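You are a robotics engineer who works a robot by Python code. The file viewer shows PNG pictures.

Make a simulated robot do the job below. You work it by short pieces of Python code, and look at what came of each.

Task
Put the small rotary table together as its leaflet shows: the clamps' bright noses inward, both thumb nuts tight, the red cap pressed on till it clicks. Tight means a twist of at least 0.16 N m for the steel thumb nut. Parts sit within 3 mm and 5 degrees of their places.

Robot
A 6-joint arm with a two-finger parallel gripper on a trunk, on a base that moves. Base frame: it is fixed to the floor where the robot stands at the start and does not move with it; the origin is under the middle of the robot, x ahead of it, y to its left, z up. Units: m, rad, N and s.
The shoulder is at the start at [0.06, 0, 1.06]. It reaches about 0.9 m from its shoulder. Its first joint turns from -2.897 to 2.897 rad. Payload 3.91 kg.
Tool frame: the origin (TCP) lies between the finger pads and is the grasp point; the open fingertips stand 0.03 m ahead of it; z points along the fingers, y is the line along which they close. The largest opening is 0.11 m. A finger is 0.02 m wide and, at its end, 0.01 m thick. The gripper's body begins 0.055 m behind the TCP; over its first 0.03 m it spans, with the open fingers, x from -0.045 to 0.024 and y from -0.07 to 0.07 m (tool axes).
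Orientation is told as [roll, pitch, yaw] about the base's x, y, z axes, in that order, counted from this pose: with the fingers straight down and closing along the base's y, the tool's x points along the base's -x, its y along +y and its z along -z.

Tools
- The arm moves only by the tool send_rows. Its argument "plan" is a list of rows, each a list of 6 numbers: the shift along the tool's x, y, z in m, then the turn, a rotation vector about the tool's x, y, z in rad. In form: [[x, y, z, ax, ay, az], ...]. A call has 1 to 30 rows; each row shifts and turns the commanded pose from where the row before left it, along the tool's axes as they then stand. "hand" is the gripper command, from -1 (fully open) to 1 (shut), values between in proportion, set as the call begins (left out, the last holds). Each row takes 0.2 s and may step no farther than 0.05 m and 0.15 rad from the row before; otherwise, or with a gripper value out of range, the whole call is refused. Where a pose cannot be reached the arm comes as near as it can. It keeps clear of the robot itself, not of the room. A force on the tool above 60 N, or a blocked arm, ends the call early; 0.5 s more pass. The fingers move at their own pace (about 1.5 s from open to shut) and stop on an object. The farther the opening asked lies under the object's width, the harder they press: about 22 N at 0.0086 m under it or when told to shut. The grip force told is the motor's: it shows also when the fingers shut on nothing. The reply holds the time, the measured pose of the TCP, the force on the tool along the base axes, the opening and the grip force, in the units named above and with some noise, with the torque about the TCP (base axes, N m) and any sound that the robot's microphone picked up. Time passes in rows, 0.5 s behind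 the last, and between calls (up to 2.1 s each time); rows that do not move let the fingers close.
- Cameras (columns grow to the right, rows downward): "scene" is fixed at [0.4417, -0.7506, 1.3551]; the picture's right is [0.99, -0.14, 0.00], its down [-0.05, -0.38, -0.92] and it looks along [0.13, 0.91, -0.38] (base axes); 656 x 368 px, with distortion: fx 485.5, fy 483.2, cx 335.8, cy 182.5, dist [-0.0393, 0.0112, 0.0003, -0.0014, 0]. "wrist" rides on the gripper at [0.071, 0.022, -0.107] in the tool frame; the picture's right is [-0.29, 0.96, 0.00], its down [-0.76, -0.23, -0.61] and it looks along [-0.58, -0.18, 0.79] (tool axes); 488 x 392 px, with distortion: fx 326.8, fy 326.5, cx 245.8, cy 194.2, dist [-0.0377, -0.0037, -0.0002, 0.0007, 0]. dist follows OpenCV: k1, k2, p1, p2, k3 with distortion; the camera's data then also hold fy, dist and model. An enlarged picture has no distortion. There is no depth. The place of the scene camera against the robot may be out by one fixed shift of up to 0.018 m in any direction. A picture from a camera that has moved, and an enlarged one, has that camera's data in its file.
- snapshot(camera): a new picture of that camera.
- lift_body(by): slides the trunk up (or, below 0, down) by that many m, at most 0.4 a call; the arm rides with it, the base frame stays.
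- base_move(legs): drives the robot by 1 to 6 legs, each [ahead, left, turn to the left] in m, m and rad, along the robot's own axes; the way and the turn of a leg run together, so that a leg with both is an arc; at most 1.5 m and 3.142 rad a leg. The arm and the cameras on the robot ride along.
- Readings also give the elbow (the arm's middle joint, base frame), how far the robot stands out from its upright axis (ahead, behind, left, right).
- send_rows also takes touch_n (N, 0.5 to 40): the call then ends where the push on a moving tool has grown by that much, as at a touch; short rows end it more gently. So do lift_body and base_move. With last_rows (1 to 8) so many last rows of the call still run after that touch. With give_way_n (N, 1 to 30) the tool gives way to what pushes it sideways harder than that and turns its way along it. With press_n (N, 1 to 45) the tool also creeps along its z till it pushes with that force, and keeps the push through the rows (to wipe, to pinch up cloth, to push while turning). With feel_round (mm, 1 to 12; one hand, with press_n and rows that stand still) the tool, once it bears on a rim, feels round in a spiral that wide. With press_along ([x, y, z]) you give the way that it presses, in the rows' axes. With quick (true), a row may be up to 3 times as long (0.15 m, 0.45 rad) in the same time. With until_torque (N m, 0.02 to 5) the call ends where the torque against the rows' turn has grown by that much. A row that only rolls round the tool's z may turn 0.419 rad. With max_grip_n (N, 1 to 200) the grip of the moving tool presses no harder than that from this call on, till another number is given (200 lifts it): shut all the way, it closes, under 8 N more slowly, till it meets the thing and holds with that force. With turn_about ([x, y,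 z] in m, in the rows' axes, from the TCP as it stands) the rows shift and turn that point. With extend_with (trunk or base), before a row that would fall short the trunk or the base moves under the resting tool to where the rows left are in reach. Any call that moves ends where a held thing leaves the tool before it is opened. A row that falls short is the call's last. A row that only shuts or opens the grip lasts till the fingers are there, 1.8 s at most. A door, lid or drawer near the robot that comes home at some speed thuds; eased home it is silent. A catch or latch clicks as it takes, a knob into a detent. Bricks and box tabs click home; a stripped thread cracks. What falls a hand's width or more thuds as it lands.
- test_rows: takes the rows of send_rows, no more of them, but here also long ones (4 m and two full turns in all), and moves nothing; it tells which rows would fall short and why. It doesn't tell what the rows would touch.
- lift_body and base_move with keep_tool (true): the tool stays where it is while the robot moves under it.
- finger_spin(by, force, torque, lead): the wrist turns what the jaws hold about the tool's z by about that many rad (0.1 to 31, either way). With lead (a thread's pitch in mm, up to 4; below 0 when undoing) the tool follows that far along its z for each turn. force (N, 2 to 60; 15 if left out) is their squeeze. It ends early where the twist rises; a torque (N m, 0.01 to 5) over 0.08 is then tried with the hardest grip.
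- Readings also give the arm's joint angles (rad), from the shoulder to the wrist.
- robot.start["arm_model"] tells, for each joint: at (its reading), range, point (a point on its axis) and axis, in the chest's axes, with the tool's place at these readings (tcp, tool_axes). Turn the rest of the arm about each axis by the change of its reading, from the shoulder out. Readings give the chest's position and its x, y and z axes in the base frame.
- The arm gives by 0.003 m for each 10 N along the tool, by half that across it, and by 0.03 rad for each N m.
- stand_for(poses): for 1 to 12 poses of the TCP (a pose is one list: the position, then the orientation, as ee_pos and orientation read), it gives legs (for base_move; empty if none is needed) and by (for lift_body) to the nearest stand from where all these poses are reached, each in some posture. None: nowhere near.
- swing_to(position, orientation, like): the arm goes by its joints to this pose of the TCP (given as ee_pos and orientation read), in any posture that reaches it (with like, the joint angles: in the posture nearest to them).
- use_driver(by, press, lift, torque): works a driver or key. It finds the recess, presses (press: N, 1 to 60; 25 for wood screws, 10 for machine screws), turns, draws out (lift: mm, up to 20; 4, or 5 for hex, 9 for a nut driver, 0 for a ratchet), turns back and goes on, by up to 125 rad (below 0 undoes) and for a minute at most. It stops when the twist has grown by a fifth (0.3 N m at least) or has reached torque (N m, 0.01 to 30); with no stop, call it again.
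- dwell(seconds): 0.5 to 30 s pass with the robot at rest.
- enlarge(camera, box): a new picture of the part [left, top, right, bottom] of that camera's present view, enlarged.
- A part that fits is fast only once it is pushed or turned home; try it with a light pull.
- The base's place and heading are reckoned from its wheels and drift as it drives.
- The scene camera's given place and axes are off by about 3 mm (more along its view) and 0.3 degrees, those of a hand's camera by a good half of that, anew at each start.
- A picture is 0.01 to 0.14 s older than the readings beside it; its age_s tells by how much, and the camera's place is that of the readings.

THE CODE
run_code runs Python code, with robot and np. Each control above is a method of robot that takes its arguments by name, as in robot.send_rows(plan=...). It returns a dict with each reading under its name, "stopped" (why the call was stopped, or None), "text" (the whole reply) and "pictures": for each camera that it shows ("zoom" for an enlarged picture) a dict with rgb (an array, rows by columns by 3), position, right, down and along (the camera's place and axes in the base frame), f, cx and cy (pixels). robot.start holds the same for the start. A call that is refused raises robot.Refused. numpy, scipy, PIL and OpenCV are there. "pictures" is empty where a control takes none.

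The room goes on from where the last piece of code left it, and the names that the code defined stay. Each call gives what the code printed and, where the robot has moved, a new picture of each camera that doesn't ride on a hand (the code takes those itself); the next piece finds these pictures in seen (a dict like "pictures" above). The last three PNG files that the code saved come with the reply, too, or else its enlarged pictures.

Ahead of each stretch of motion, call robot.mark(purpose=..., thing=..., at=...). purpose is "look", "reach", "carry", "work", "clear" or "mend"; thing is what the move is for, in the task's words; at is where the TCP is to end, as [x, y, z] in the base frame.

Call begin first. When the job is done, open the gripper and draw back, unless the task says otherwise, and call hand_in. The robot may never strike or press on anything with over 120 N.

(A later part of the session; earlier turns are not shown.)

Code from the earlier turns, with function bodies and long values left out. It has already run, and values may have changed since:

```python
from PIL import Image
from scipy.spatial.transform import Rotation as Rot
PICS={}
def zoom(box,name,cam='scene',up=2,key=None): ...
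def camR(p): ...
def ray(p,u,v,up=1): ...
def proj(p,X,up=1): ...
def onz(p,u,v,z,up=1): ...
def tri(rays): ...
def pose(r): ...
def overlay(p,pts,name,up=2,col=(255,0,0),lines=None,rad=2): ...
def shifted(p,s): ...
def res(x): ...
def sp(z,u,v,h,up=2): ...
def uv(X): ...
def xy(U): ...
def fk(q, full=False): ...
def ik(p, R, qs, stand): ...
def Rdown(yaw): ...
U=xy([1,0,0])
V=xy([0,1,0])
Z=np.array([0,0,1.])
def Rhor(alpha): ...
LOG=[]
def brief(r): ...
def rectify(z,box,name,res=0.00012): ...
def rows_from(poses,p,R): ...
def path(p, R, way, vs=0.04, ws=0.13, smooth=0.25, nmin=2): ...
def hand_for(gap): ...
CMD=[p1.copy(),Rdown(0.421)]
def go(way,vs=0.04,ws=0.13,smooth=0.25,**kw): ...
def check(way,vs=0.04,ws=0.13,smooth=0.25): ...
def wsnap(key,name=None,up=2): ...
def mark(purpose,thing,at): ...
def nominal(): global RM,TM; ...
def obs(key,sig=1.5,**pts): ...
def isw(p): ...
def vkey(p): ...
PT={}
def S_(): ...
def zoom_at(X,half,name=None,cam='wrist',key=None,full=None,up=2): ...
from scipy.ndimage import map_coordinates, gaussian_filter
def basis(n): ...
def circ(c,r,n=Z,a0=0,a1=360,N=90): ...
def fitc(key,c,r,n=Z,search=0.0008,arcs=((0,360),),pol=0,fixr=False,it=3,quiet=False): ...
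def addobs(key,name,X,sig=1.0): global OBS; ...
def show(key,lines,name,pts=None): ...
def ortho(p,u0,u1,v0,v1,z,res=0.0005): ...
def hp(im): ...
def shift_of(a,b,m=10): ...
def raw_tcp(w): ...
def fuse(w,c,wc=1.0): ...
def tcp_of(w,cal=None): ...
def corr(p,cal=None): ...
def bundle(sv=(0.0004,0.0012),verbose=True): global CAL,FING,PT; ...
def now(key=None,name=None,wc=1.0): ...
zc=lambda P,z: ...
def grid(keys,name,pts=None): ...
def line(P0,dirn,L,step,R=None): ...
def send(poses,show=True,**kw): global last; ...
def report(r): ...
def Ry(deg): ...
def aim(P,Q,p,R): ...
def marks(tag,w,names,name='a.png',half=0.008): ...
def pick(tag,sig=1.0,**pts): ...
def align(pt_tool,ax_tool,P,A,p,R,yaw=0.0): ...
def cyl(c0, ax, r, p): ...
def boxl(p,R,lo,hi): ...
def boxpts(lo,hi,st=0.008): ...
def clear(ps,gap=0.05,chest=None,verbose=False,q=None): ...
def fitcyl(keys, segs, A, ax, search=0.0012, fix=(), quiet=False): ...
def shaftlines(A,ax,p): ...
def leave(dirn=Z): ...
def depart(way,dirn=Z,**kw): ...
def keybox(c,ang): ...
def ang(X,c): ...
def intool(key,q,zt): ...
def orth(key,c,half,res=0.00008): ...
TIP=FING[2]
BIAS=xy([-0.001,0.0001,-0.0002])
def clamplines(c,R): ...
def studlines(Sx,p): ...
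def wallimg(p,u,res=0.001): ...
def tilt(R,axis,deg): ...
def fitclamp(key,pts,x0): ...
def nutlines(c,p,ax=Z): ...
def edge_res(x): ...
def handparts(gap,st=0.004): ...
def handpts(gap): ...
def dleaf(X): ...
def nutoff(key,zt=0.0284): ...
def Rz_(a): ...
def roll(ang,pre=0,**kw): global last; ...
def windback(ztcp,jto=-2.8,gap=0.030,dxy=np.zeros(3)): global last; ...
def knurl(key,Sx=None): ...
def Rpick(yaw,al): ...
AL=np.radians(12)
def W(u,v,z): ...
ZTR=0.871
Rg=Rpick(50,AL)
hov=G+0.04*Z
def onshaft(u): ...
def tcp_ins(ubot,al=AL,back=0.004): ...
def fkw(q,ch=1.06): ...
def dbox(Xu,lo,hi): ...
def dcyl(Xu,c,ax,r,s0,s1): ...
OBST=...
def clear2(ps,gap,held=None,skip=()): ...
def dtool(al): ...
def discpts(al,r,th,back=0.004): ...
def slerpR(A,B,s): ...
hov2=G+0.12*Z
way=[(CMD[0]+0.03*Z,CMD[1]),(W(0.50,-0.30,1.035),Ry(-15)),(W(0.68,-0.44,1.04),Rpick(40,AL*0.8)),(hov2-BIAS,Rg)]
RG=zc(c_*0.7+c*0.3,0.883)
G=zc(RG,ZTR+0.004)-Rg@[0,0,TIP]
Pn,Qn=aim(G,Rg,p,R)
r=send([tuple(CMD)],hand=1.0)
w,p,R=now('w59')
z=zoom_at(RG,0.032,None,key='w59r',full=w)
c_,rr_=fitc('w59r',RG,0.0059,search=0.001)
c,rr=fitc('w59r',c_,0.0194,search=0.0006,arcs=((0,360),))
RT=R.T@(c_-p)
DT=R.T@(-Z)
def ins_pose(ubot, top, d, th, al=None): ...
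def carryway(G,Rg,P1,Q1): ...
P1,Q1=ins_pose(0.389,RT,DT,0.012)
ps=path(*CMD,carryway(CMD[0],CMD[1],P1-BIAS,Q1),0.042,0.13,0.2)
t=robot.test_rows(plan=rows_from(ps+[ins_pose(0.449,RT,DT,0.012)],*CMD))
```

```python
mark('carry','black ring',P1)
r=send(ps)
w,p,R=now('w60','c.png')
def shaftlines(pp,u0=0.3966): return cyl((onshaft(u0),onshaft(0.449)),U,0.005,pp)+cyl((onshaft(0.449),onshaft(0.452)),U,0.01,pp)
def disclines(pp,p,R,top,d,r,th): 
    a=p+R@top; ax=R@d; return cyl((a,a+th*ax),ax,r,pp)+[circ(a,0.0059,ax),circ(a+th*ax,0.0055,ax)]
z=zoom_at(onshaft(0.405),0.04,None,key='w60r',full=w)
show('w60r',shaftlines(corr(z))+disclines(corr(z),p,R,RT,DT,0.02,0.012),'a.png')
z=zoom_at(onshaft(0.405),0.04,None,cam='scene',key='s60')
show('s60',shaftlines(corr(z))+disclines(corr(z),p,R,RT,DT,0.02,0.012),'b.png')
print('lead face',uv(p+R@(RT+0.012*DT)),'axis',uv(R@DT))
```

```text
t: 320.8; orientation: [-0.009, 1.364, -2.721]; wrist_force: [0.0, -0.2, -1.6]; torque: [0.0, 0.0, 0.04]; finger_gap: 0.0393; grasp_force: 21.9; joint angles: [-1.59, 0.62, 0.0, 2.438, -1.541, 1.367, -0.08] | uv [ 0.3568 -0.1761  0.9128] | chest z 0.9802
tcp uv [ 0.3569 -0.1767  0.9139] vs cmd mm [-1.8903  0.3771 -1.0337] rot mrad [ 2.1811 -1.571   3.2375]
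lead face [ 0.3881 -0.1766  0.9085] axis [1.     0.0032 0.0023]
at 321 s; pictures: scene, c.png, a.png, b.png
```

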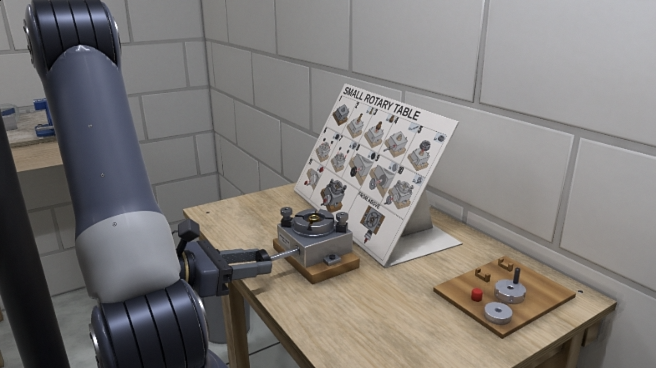

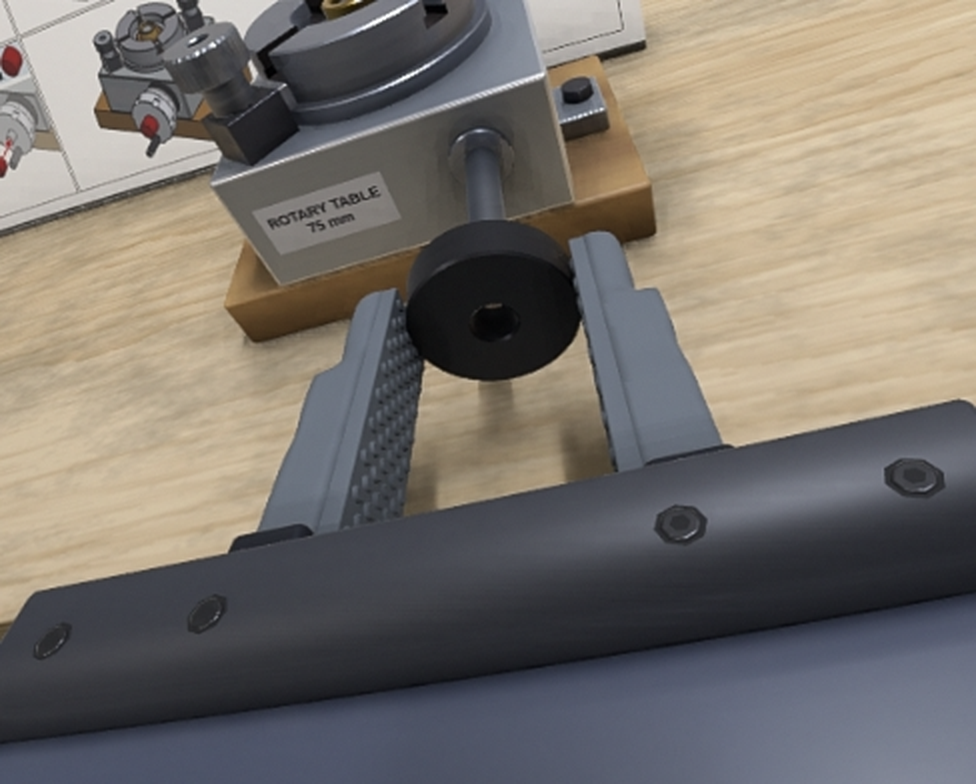

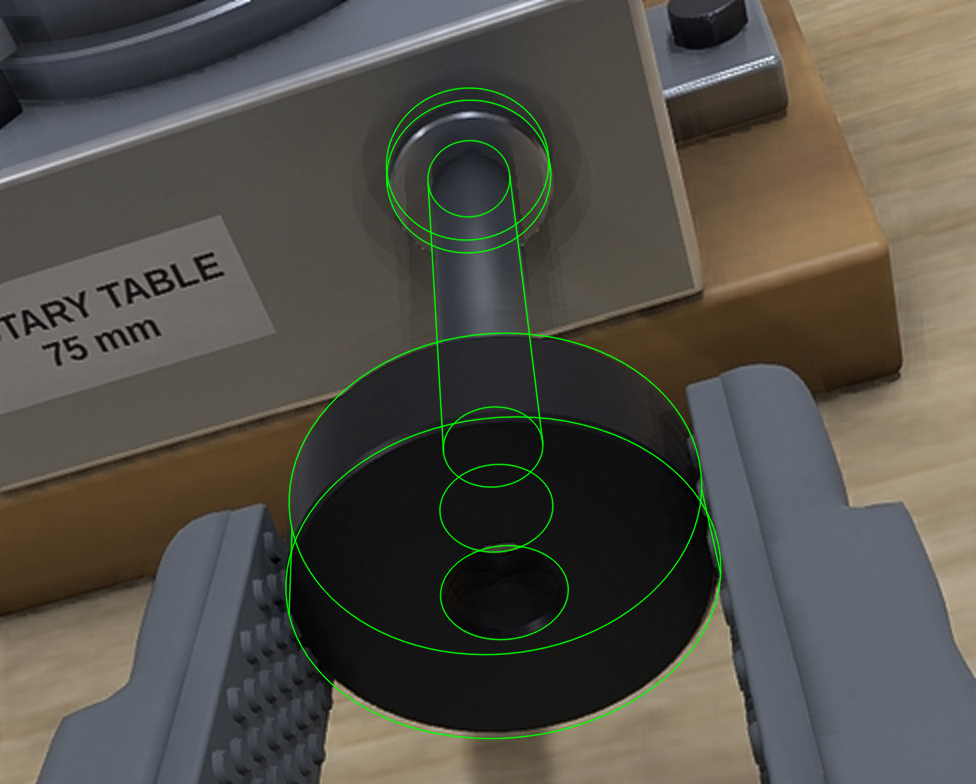

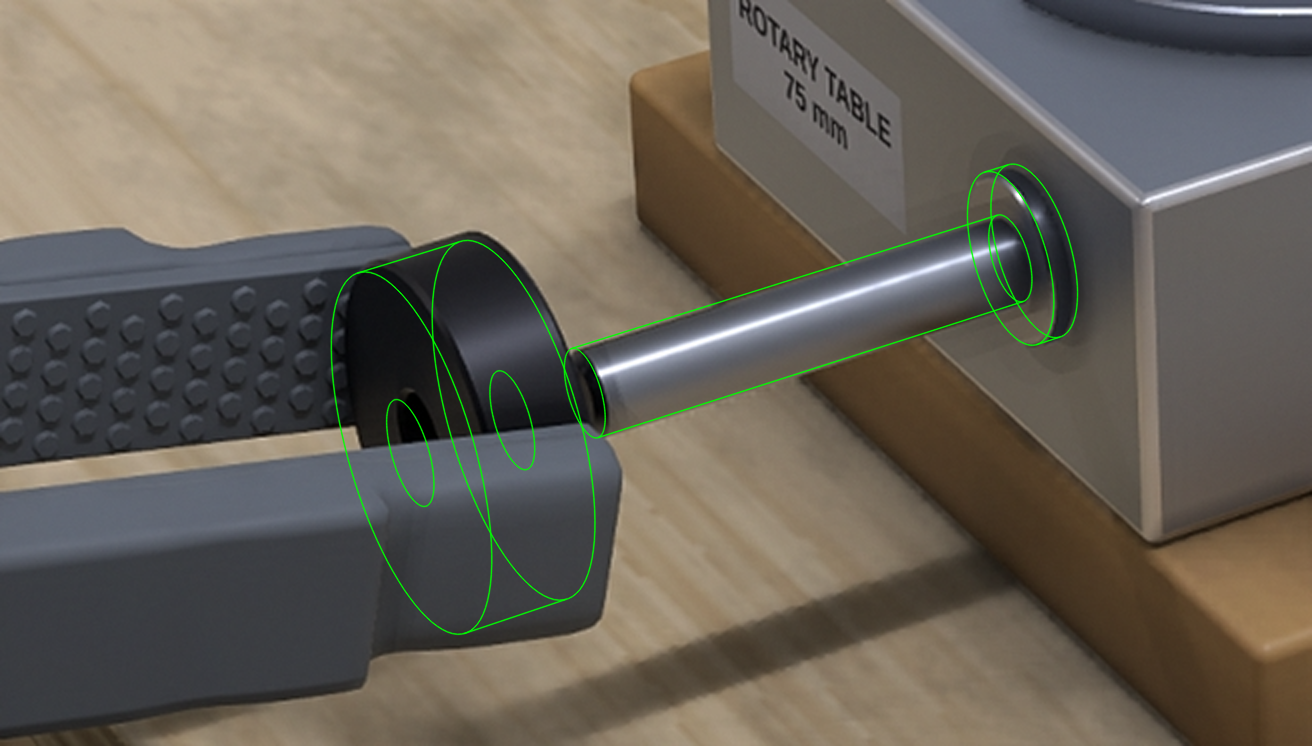

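```python
def edgeoff(key,X,n,search=0.0015):
    pp=corr(PICS[key]); im=gaussian_filter(pp['rgb'].astype(float)**0.7,(0.6,0.6,0)); ds=np.linspace(-search,search,121); n=np.broadcast_to(n,X.shape)
    q=proj(pp,(X[:,None,:]+ds[None,:,None]*n[:,None,:]).reshape(-1,3)).reshape(len(X),-1,2)
    v=np.stack([map_coordinates(im[...,ch],[q[...,1],q[...,0]],order=3,mode='nearest') for ch in range(3)],-1)
    g=np.linalg.norm(np.gradient(v,axis=1),axis=2).mean(0); return ds[g.argmax()]
def sil(key,A,ax,s0,s1,r,sg,search=0.0015):
    pp=corr(PICS[key]); n=np.cross(ax,A-pp['position']); n/=np.linalg.norm(n)
    if n@(Z if pp['cam']=='scene' else V)<0: n=-n
    X=A+np.outer(np.linspace(s0,s1,15),ax)+sg*r*n
    return edgeoff(key,X,n,search),n
a=[sil('s60',onshaft(0.3966),U,0.004,0.025,0.005,s) for s in(1,-1)]; print('scene shaft',a[0][0]*1e3,a[1][0]*1e3,uv(a[0][1]))
lead=p+R@(RT+0.012*DT)
b=sil('s60',lead,R@DT,-0.008,0.0,0.02,1); print('scene ring top',b[0]*1e3)
cw=[sil('w60r',onshaft(0.3966),U,0.024,0.045,0.005,s,0.001) for s in(1,-1)]; print('wrist shaft',cw[0][0]*1e3,cw[1][0]*1e3,uv(cw[0][1]))
cb,rb=fitc('w60r',p+R@RT,0.0059,n=R@DT,search=0.0008); print('bore in tool',R.T@(cb-p)*1000)
cb,rb=fitc('w60r',p+R@RT,0.0194,n=R@DT,search=0.0008); print('face in tool',R.T@(cb-p)*1000)
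A2,ax2=fitcyl(['s60','w60r'],[(0.026,0.046,0.005)],onshaft(0.3966),U)
Image.fromarray((255*(PICS['s60']['rgb']/255.)**0.6).astype(np.uint8)).resize((1312,746),Image.LANCZOS).save('a.png')
```

```text
scene shaft -0.29999999999999993 -0.19999999999999987 [-0.      0.5463  0.8376]
scene ring top 0.7750000000000001
wrist shaft -0.26666666666666666 -0.25 [-0.      0.9763  0.2164]
w60r c [ 376.1219 -176.6886  908.6238] r 5.88 inl 0.89
bore in tool [-1.1731 -0.033  19.8812]
w60r c [ 376.1219 -176.6894  908.6429] r 19.32 inl 0.78
face in tool [-1.1544 -0.0323 19.8772]
A [ 396.6    -176.7424  908.8342] ax [ 0.9999 -0.0148  0.0039] r [np.float64(4.99)] inl 0.77 of 79
at 321 s; pictures: a.png
```

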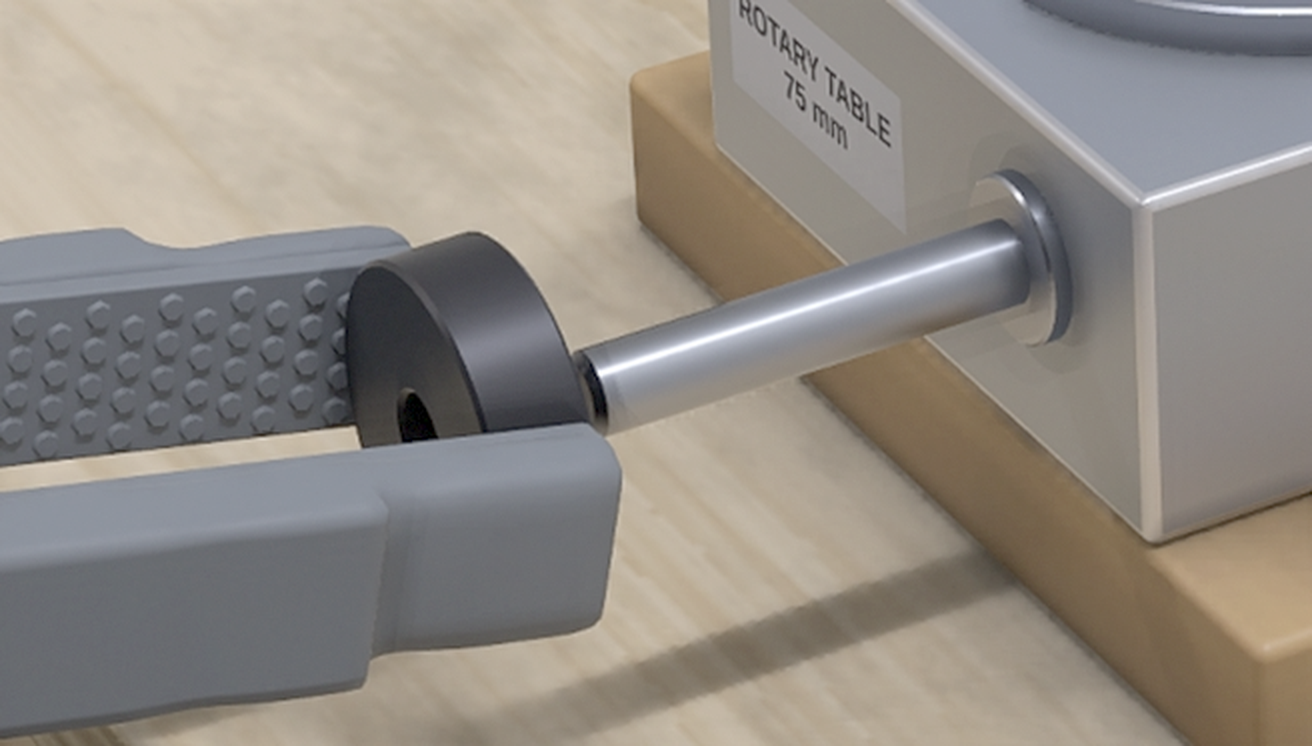

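```python
def slide(P0,L,slow=0.007,extra=0.003,fast=0.005,fine=0.0012):
    a=line(P0,U,L-slow,fast); return a+line(a[-1][0],U,slow+extra,fine)
P0=CMD[0]-0.0004*V-0.0005*Z+0.003*U
mark('carry','black ring',p+0.060*U)
ps=[(P0,CMD[1])]+line(P0,U,0.009,0.0025); ps+=slide(ps[-1][0],0.449-0.3895-0.012)
print(len(ps))
r=send(ps,touch_n=6)
w,p,R=now('w61')
z=zoom_at(onshaft(0.43),0.04,None,key='w61r',full=w)
show('w61r',shaftlines(corr(z))+disclines(corr(z),p,R,RT,DT,0.02,0.012),'a.png')
z=zoom_at(onshaft(0.425),0.04,None,cam='scene',key='s61')
show('s61',shaftlines(corr(z))+cyl((onshaft(0.437),onshaft(0.449)),U,0.02,corr(z)),'b.png')
print('lead face',uv(p+R@(RT+0.012*DT)),'axis',uv(R@DT))
```

```text
23
t: 325.8; orientation: [-0.008, 1.363, -2.722]; wrist_force: [-1.8, 0.6, -1.6]; torque: [-0.02, 0.02, 0.02]; finger_gap: 0.0393; grasp_force: 22.0; joint angles: [-1.274, 0.621, 0.0, 2.416, -1.852, 1.333, -0.099]; stopped in row 23: the force on the tool changed by as much as was asked; the commanded pose now lies on the row's line, as far along as the tool got | uv [ 0.417  -0.1777  0.9133] | chest z 0.9801
tcp uv [ 0.417  -0.1775  0.9138] vs cmd mm [-1.0676  0.0667 -0.6442] rot mrad [ 1.6492 -1.811   1.7335]
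lead face [ 0.4482 -0.1774  0.9083] axis [1.     0.0017 0.0023]
at 326 s; pictures: scene, a.png, b.png
```

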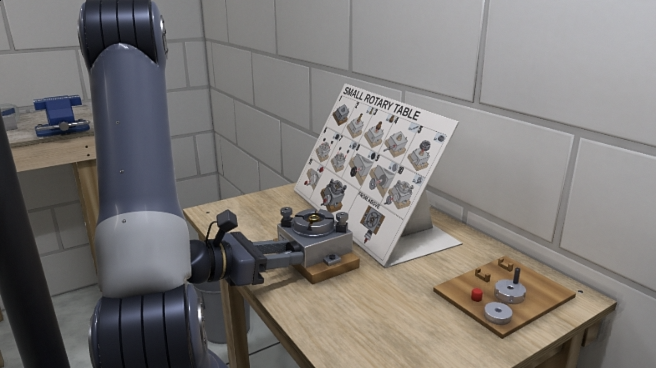

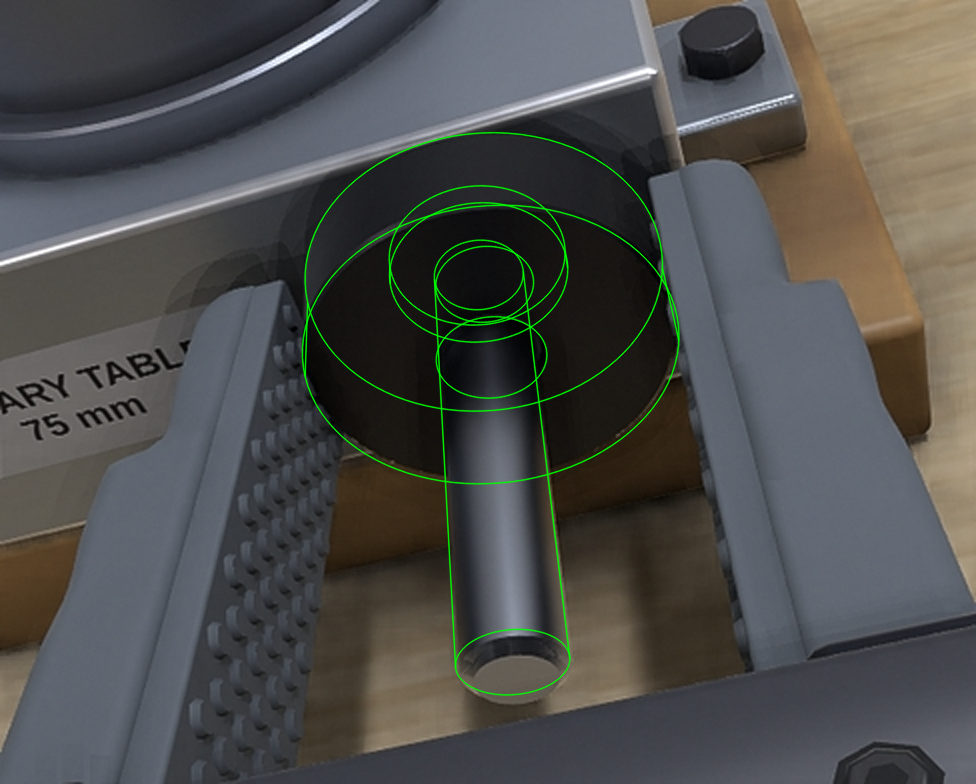

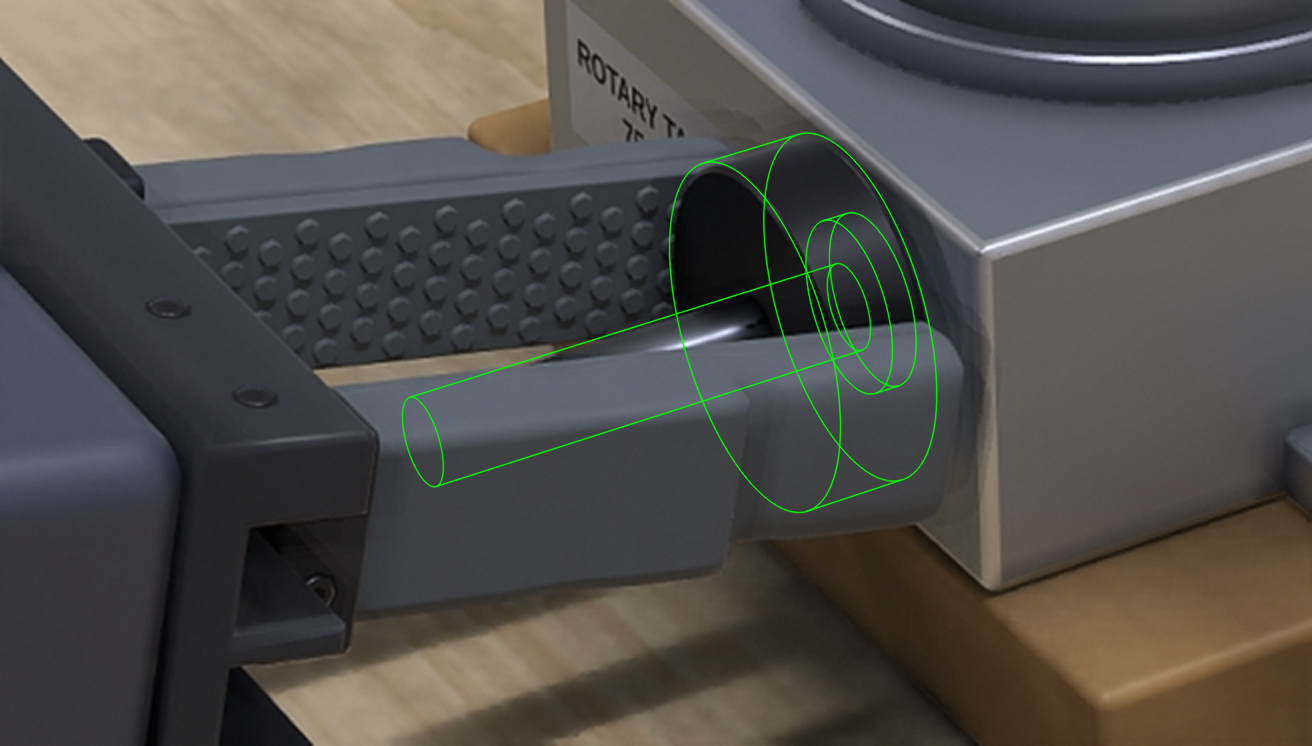

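```python
DL=PT['dial'].copy(); Rg=Rpick(30,AL); G=zc(DL,ZTR+0.004)-Rg@[0,0,TIP]; hov=G+0.035*Z
def backway(hov,Rg):
    Q1=CMD[1]
    return [(CMD[0]-0.02*U+0.012*Z,Q1),(W(0.385,-0.19,0.985),slerpR(Rg,Q1,0.75)),(W(0.53,-0.32,1.0),slerpR(Rg,Q1,0.28)),(hov+0.02*Z-0.01*U+0.015*V-BIAS,slerpR(Rg,Q1,0.02)),(hov-BIAS,Rg)]
ps=depart(backway(hov,Rg),dirn=-U,vs=0.045,ws=0.135,smooth=0.2)
OBST['ring']=lambda X:dcyl(X,(0,-0.177,0.9092),(1,0,0),0.0202,0.437,0.449)
print(len(ps)); clear2(ps,0.055); clear2(ps[4:],0.055); clear(ps,0.055)
t=robot.test_rows(plan=rows_from(ps,*CMD)); print(t['text'])
```

```text
25
{'housing': (0.0039, 0), 'plinth': (0.0187, 0), 'rtable': (0.0148, 0), 'nut2': (0.0225, 0), 'shaft': (0.0214, 3), 'bench': (0.0244, 0), 'tray': (0.0368, 24), 'ring': (0.0067, 0), 'dial': (0.0244, 24), 'cap': (0.0281, 24)}
{'housing': (0.028, 0), 'rtable': (0.0333, 0), 'shaft': (0.026, 0), 'tray': (0.0368, 20), 'ring': (0.0177, 0), 'dial': (0.0244, 20), 'cap': (0.0281, 20)}
25 rows; clear: leaflet-hand 0.105 leaflet-forearm 0.186 wall 0.184 table 0.023 ikerr 0.0000 q end [ 0.29  0.57  1.43  0.18  1.01 -0.91]
every row is in reach
at 326 s; pictures: scene
```

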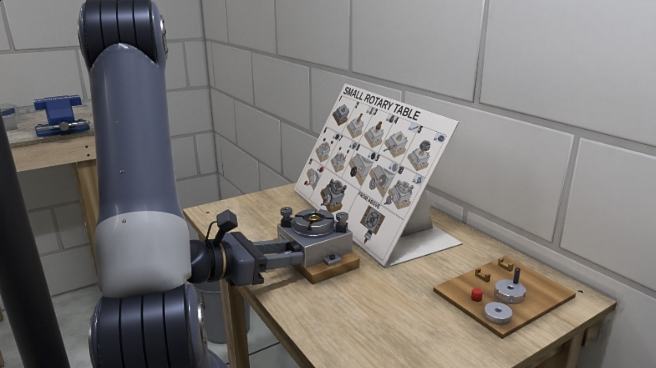

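```python
ps=[tuple(CMD)]+path(*CMD,backway(hov,Rg),0.045,0.135,0.2)
mark('reach','dial',hov)
r=send(ps,hand=hand_for(0.055))
w,p,R=now('w62')
z=zoom_at(DL,0.035,None,key='w62d',full=w)
c,rr=fitc('w62d',DL,0.0205,search=0.0015,it=4); c_,rr_=fitc('w62d',c,0.0059,search=0.0008)
show('w62d',[circ(c,rr),circ(c_,rr_),circ(zc(c,ZTR),0.021)],'a.png')
z=zoom_at(onshaft(0.425),0.04,None,cam='scene',key='s62')
show('s62',shaftlines(corr(z))+cyl((onshaft(0.437),onshaft(0.449)),U,0.02,corr(z)),'b.png')
z=zoom_at(DL,0.03,None,cam='scene',key='s62d'); show('s62d',cyl((c,zc(c,ZTR)),Z,0.021,corr(z)),'c.png')
```

```text
t: 331.9; orientation: [-0.002, -0.213, 0.948]; wrist_force: [0.3, 0.4, 0.7]; torque: [-0.03, 0.02, -0.01]; finger_gap: 0.0552; grasp_force: 0.1; joint angles: [0.293, 0.559, 0.0, 1.442, 0.182, 1.002, -0.908] | uv [ 0.637  -0.4773  0.9357] | chest z 0.9802
tcp uv [ 0.6378 -0.4773  0.9368] vs cmd mm [-1.405  -0.0278 -1.1818] rot mrad [ 2.0955 -3.1738 -4.0823]
w62d c [ 643.1743 -474.2255  884.4488] r 20.91 inl 0.88
w62d c [ 643.6532 -474.077   884.4488] r 5.88 inl 0.83
at 332 s; pictures: scene, a.png, b.png, c.png
```

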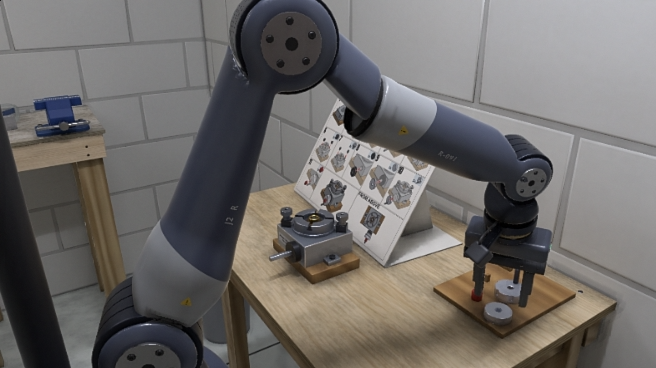

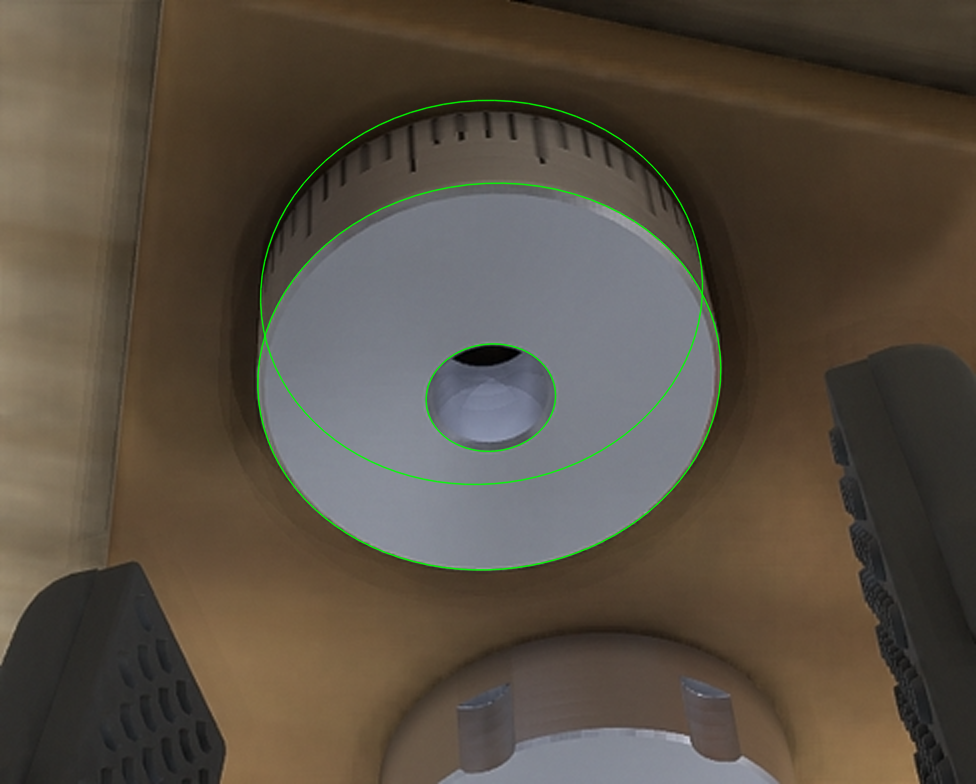

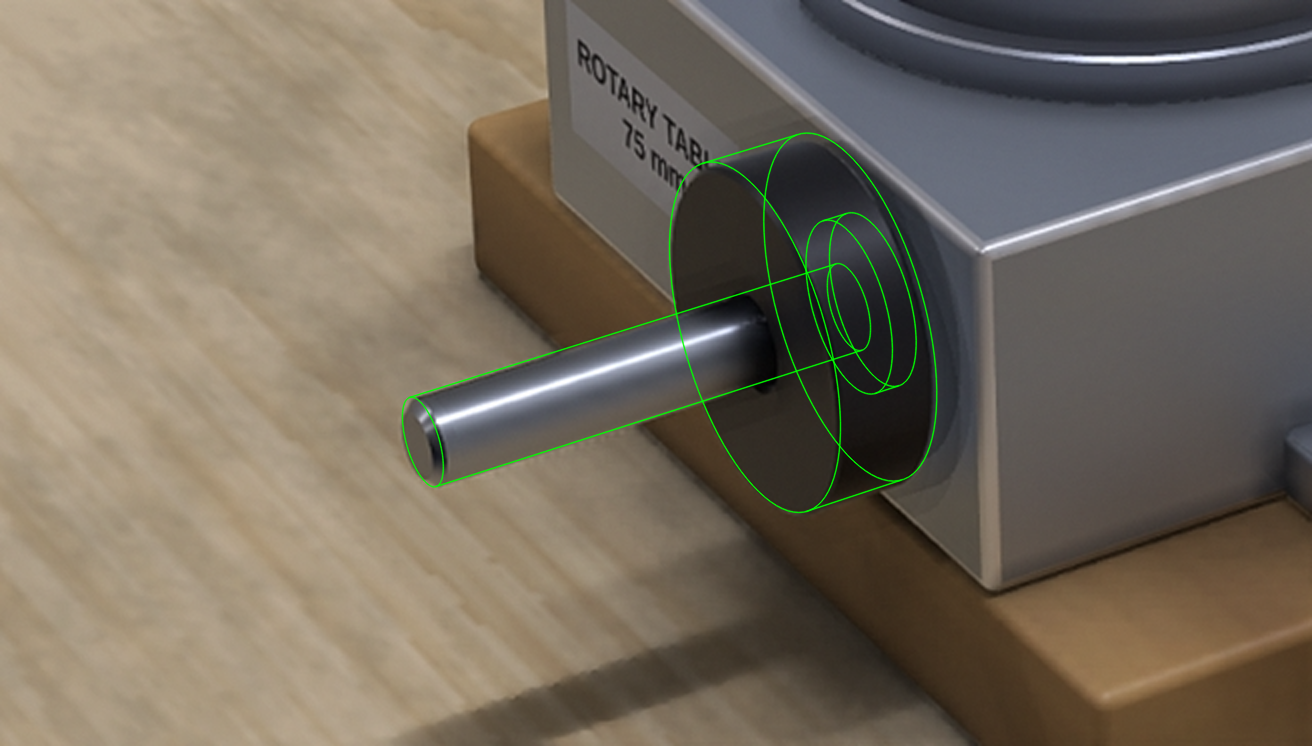

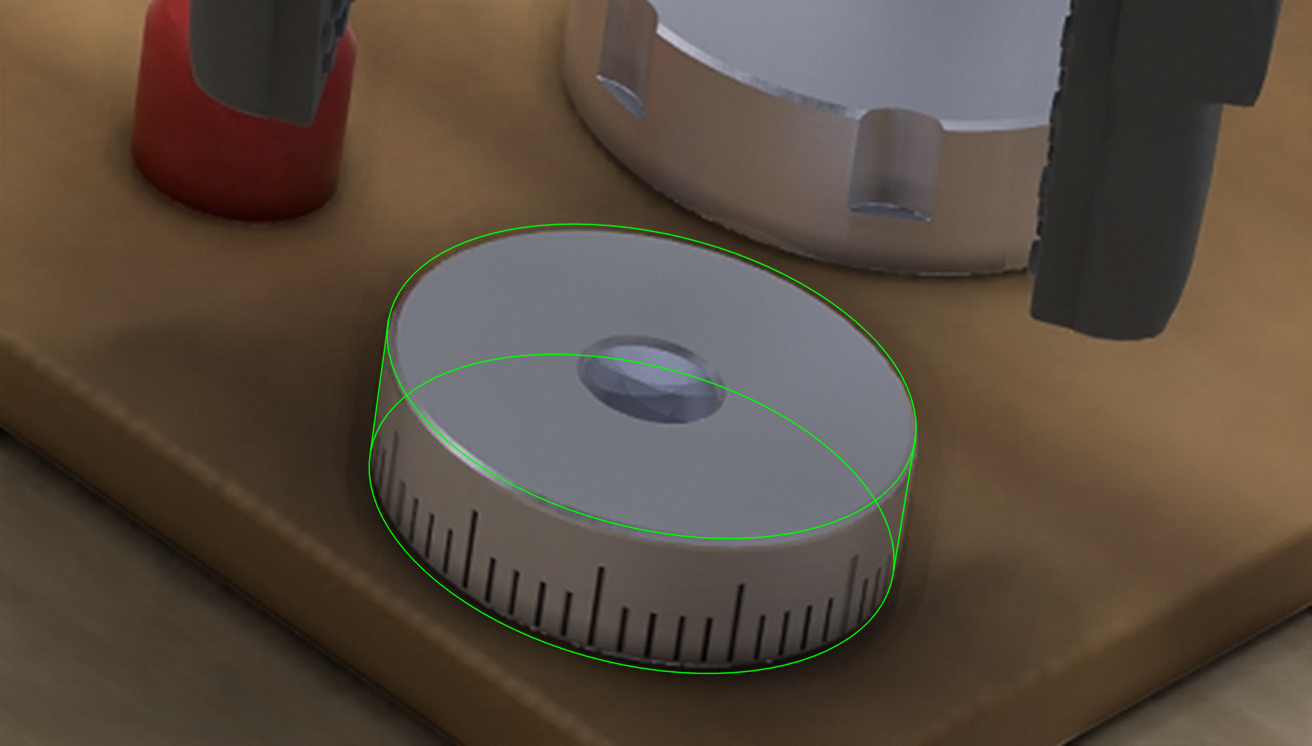

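```python
DL=zc(c_,0.8842)
G=zc(DL,ZTR+0.0043)-Rg@[0,0,TIP]
Pn,Qn=aim(G,Rg,p,R)
mark('reach','dial',G)
r=go([(Pn,Qn)],vs=0.012,touch_n=5)
w,p,R=now('w63')
z=zoom_at(DL,0.032,None,key='w63d',full=w)
c_,rr_=fitc('w63d',DL,0.0059,search=0.0008)
print('in tool',R.T@(c_-p)*1000,'want',(np.array([0,0,TIP])+(0.0043-0.013)*dtool(AL))*1000)
show('w63d',[circ(c_,0.0204),circ(c_,rr_),circ(zc(c_,ZTR+0.0006),0.021)],'a.png')
```

```text
t: 333.9; orientation: [-0.003, -0.211, 0.956]; wrist_force: [1.1, -0.7, -0.2]; torque: [-0.03, -0.03, 0.0]; finger_gap: 0.0552; grasp_force: 0.2; joint angles: [0.291, 0.613, 0.0, 1.473, 0.194, 0.92, -0.934] | uv [ 0.6383 -0.4779  0.9015] | chest z 0.9802
tcp uv [ 0.6386 -0.4773  0.9029] vs cmd mm [-1.3584 -0.3113 -1.3296] rot mrad [ 2.0908 -5.083   0.4079]
w63d c [ 643.1721 -474.8735  884.2   ] r 5.92 inl 1.00
in tool [-1.1611 -0.1743 19.3665] want [-1.8088  0.     19.8537]
at 334 s; pictures: scene, a.png
```

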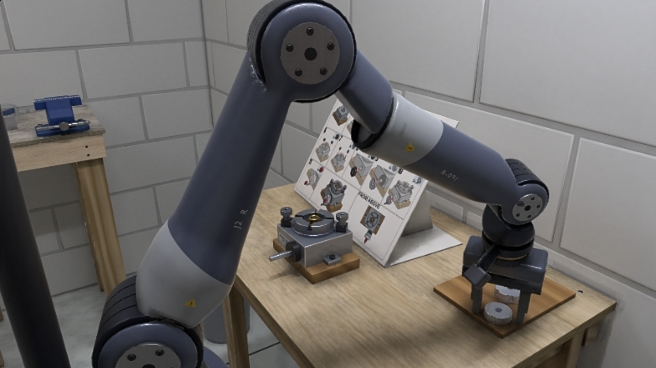

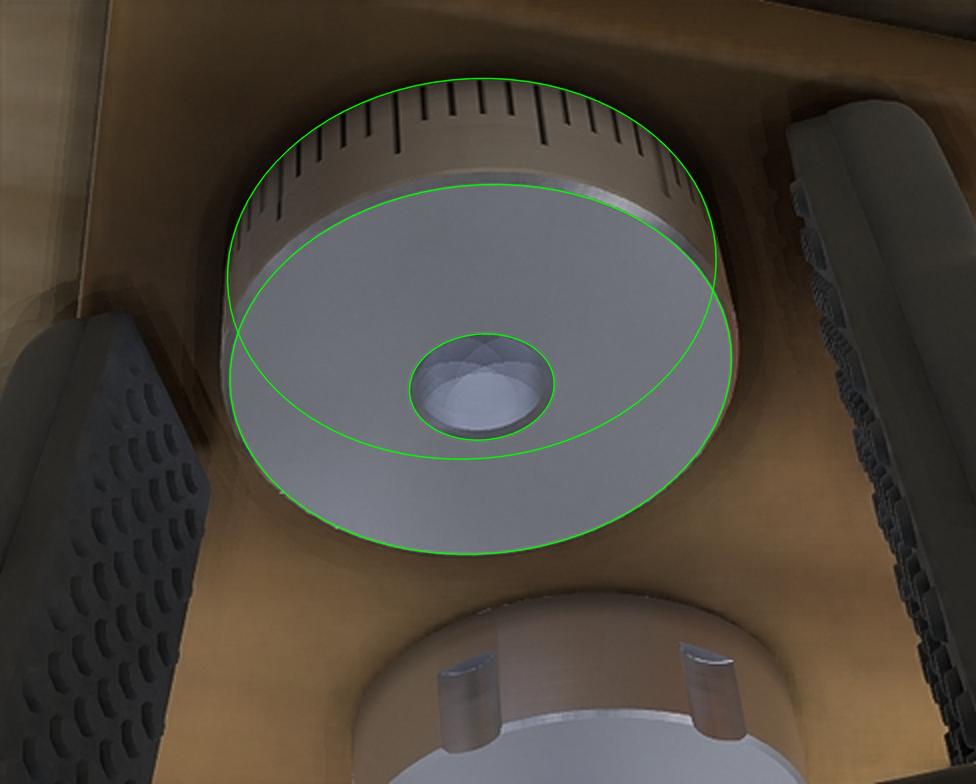

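```python
r=send([tuple(CMD)],hand=1.0)
w,p,R=now('w64')
z=zoom_at(DL,0.032,None,key='w64d',full=w)
c_,rr_=fitc('w64d',DL,0.0059,search=0.0008)
show('w64d',[circ(c_,0.0204),circ(c_,rr_),circ(zc(c_,ZTR+0.0006),0.021)],'a.png')
RT=R.T@(c_-p); DT=R.T@(-Z); TH=0.013; print('top in tool',RT*1000,'axis',DT)
BH=BIAS+0.0005*U+0.0004*V+0.0005*Z
def carryway(G,Rg,P1,Q1,mid=(0.53,-0.315,1.0)):
    return [(G+0.045*Z,Rg),(W(*mid),slerpR(Rg,Q1,0.28)),(W(0.385,-0.195,0.985),slerpR(Rg,Q1,0.72)),(P1-0.013*U+0.012*Z,Q1),(P1,Q1)]
P1,Q1=ins_pose(0.390,RT,DT,TH)
ps=path(*CMD,carryway(CMD[0],CMD[1],P1-BH,Q1),0.042,0.13,0.2)
print(len(ps)); clear2(ps[1:-2],0.042,discpts(AL,0.021,0.013),skip=('dial',))
clear(ps,0.042)
t=robot.test_rows(plan=rows_from(ps+[ins_pose(0.437,RT,DT,TH)],*CMD)); print(t['text'])
```

```text
t: 335.0; orientation: [-0.002, -0.21, 0.956]; wrist_force: [0.4, -0.2, 1.9]; mean force: [0.09, 0.14, 0.64]; torque: [0.0, -0.02, -0.02]; finger_gap: 0.0405; grasp_force: 22.0; joint angles: [0.291, 0.611, 0.0, 1.473, 0.194, 0.922, -0.934] | uv [ 0.6396 -0.4757  0.9021] | chest z 0.9802
tcp uv [ 0.6391 -0.4766  0.9028] vs cmd mm [-0.8156  0.4166 -1.3913] rot mrad [ 2.5158 -4.0164  0.9598]
w64d c [ 643.5862 -473.9899  884.2   ] r 5.89 inl 1.00
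top in tool [-1.1472  0.0013 19.2987] axis [0.2087 0.0005 0.978 ]
25
{'housing': (0.0349, 14), 'shaft': (0.0082, 20), 'ring': (0.034, 17), 'wheel': (0.0336, 0), 'cap': (0.0294, 0)}
25 rows; clear: leaflet-hand 0.104 leaflet-forearm 0.183 wall 0.183 table 0.022 ikerr 0.0000 q end [-1.58  0.62  2.44 -1.55  1.36 -0.08]
every row is in reach
at 335 s; pictures: scene, a.png
```

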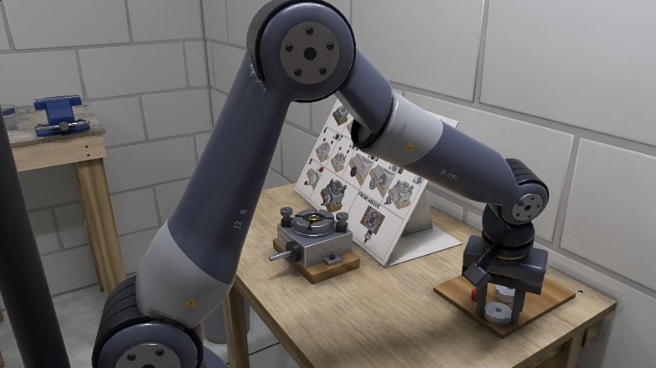

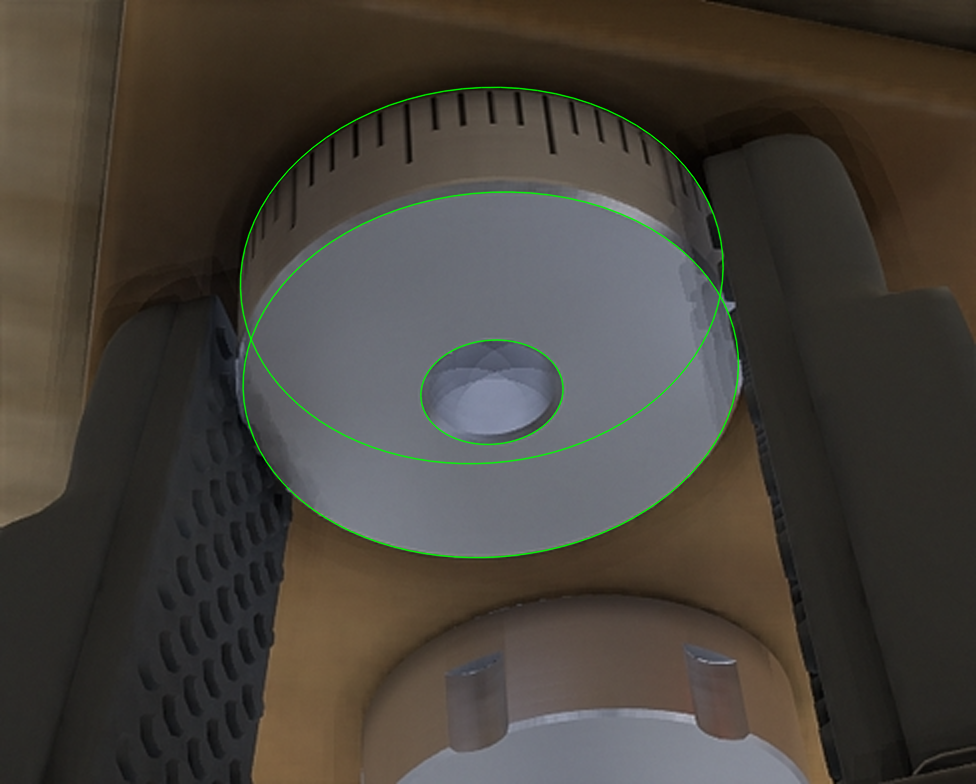

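```python
mark('carry','dial',P1)
r=send(ps)
def check(tag,rd,th,u1=0.036):
    w,p,R=now('w'+tag)
    z=zoom_at(onshaft(0.405),0.04,None,key='w'+tag+'r',full=w)
    show('w'+tag+'r',shaftlines(corr(z))+disclines(corr(z),p,R,RT,DT,rd,th),'a.png')
    z=zoom_at(onshaft(0.405),0.04,None,cam='scene',key='s'+tag)
    show('s'+tag,shaftlines(corr(z))+disclines(corr(z),p,R,RT,DT,rd,th),'b.png')
    lead=p+R@(RT+th*DT); print('lead face',uv(lead),'axis',uv(R@DT))
    a=[sil('s'+tag,onshaft(0.3966),U,0.004,0.015,0.005,s,0.0008) for s in(1,-1)]; print('scene shaft',a[0][0]*1e3,a[1][0]*1e3)
    b=sil('s'+tag,lead,R@DT,-th+0.003,-0.001,rd,1); print('scene disc top',b[0]*1e3)
    cw=[sil('w'+tag+'r',onshaft(0.3966),U,0.024,u1,0.005,s,0.001) for s in(1,-1)]; print('wrist shaft',cw[0][0]*1e3,cw[1][0]*1e3)
    cb,rb=fitc('w'+tag+'r',p+R@RT,0.0059,n=R@DT,search=0.0008); print('bore in tool',R.T@(cb-p)*1000,'was',RT*1000)
    ns,nw=a[0][1],cw[0][1]; dm=lead-onshaft(lead@U)
    rel=[dm@ns+b[0]-(a[0][0]+a[1][0])/2, dm@nw+(cb-p-R@RT)@nw-(cw[0][0]+cw[1][0])/2]
    x=np.linalg.solve([[ns@V,ns@Z],[nw@V,nw@Z]],rel); print('disc minus shaft v,z mm',x*1000)
    return w,p,R,x
w,p,R,x=check('65',0.021,TH)
```

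```text
t: 340.6; orientation: [-0.018, 1.363, -2.73]; wrist_force: [-0.7, 0.7, -0.6]; torque: [-0.03, 0.02, 0.05]; finger_gap: 0.0405; grasp_force: 21.7; joint angles: [-1.592, 0.625, 0.0, 2.44, -1.543, 1.365, -0.073] | uv [ 0.3577 -0.1776  0.912 ] | chest z 0.9791
tcp uv [ 0.3574 -0.1771  0.9127] vs cmd mm [-1.5116  0.4649 -1.3873] rot mrad [ 4.5651 -0.1116  0.1368]
lead face [ 0.389  -0.177   0.9076] axis [1.     0.0001 0.002 ]
scene shaft -0.26666666666666666 -0.1733333333333334
scene disc top 0.6000000000000003
wrist shaft -0.36666666666666664 -0.3499999999999999
w65r c [ 375.9984 -177.0427  907.6684] r 5.85 inl 0.88
bore in tool [-1.0444  0.0153 19.2768] was [-1.1472  0.0013 19.2987]
disc minus shaft v,z mm [ 0.1694 -0.7619]
at 341 s; pictures: scene, a.png, b.png
```

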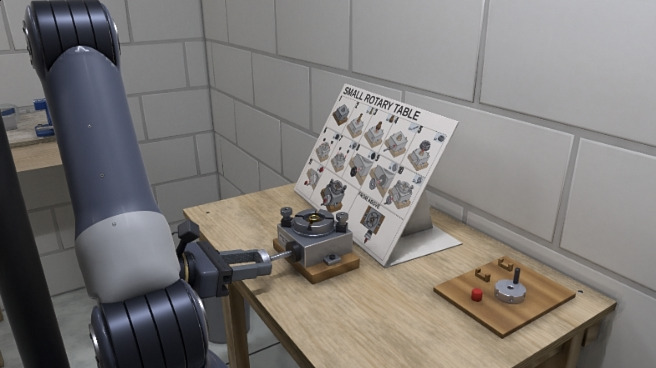

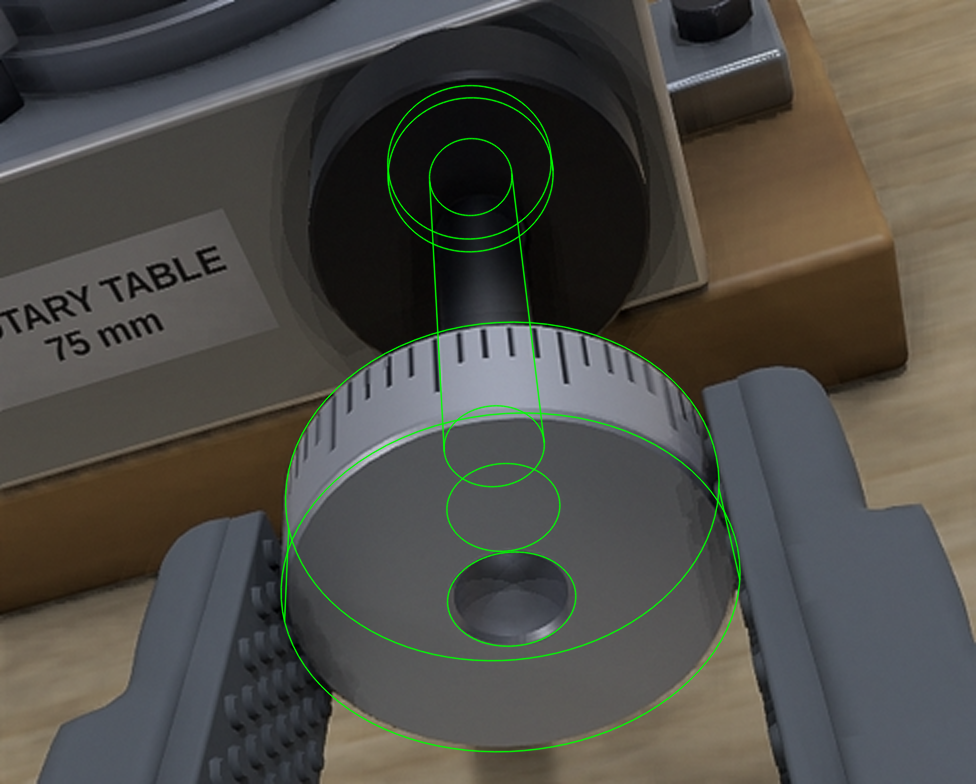

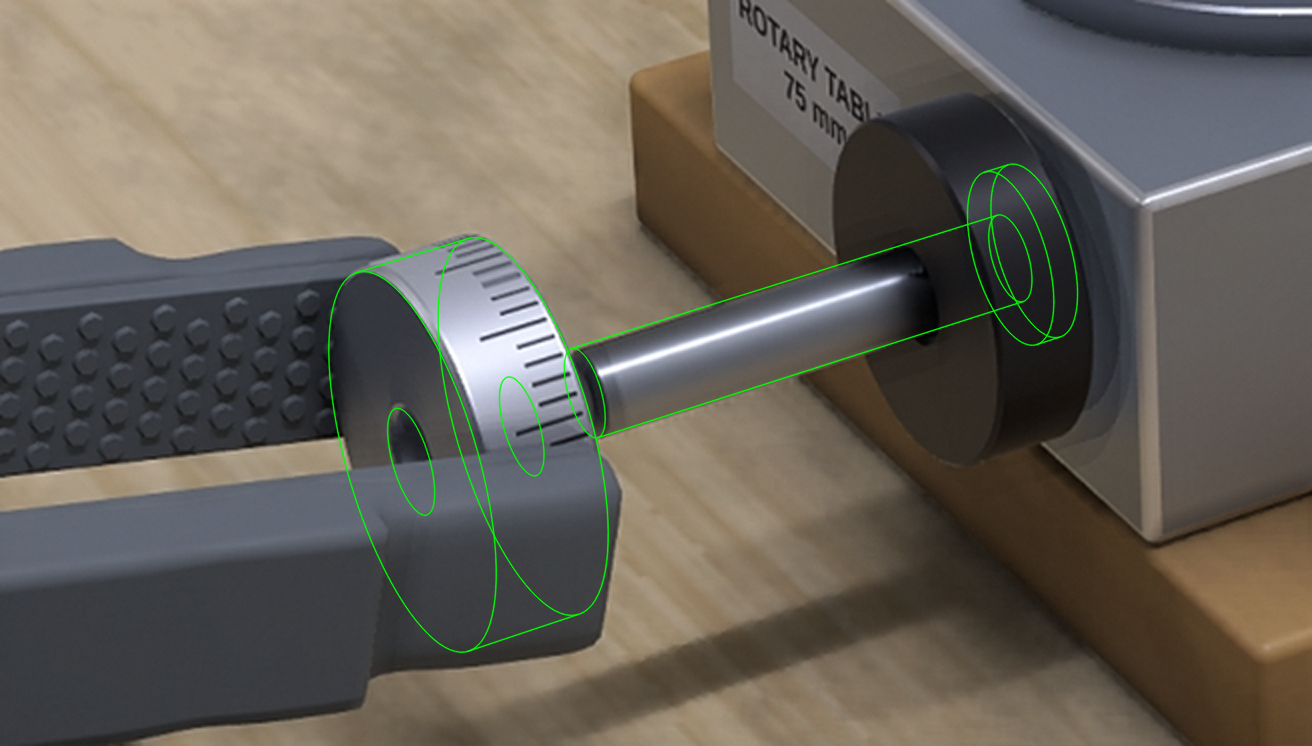

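```python
P0=CMD[0]-x[0]*V-x[1]*Z+0.003*U
mark('carry','dial',p+0.048*U)
ps=[(P0,CMD[1])]+line(P0,U,0.009,0.0025); ps+=slide(ps[-1][0],0.437-0.3893-0.012,extra=0.004)
r=send(ps,touch_n=6)
w,p,R=now('w66')
z=zoom_at(onshaft(0.425),0.04,'a.png',key='w66r',full=w)
z=zoom_at(onshaft(0.425),0.04,None,cam='scene',key='s66')
show('s66',cyl((onshaft(0.424),onshaft(0.437)),U,0.021,corr(z)),'b.png')
print('lead face',uv(p+R@(RT+TH*DT)),'axis',uv(R@DT))
```

```text
t: 345.1; orientation: [-0.025, 1.358, -2.736]; wrist_force: [-0.9, -1.1, -1.9]; torque: [-0.02, 0.08, 0.01]; finger_gap: 0.0405; grasp_force: 22.2; joint angles: [-1.337, 0.614, 0.0, 2.426, -1.791, 1.337, -0.094]; stopped in row 20: the force on the tool changed by as much as was asked; the commanded pose now lies on the row's line, as far along as the tool got | uv [ 0.4043 -0.1769  0.9137] | chest z 0.979
tcp uv [ 0.404  -0.1772  0.9144] vs cmd mm [-1.2459  0.4748 -0.4444] rot mrad [4.2316 3.4803 0.0324]
lead face [ 0.4356 -0.1772  0.9092] axis [ 1.      0.     -0.0014]
at 345 s; pictures: scene, a.png, b.png
```

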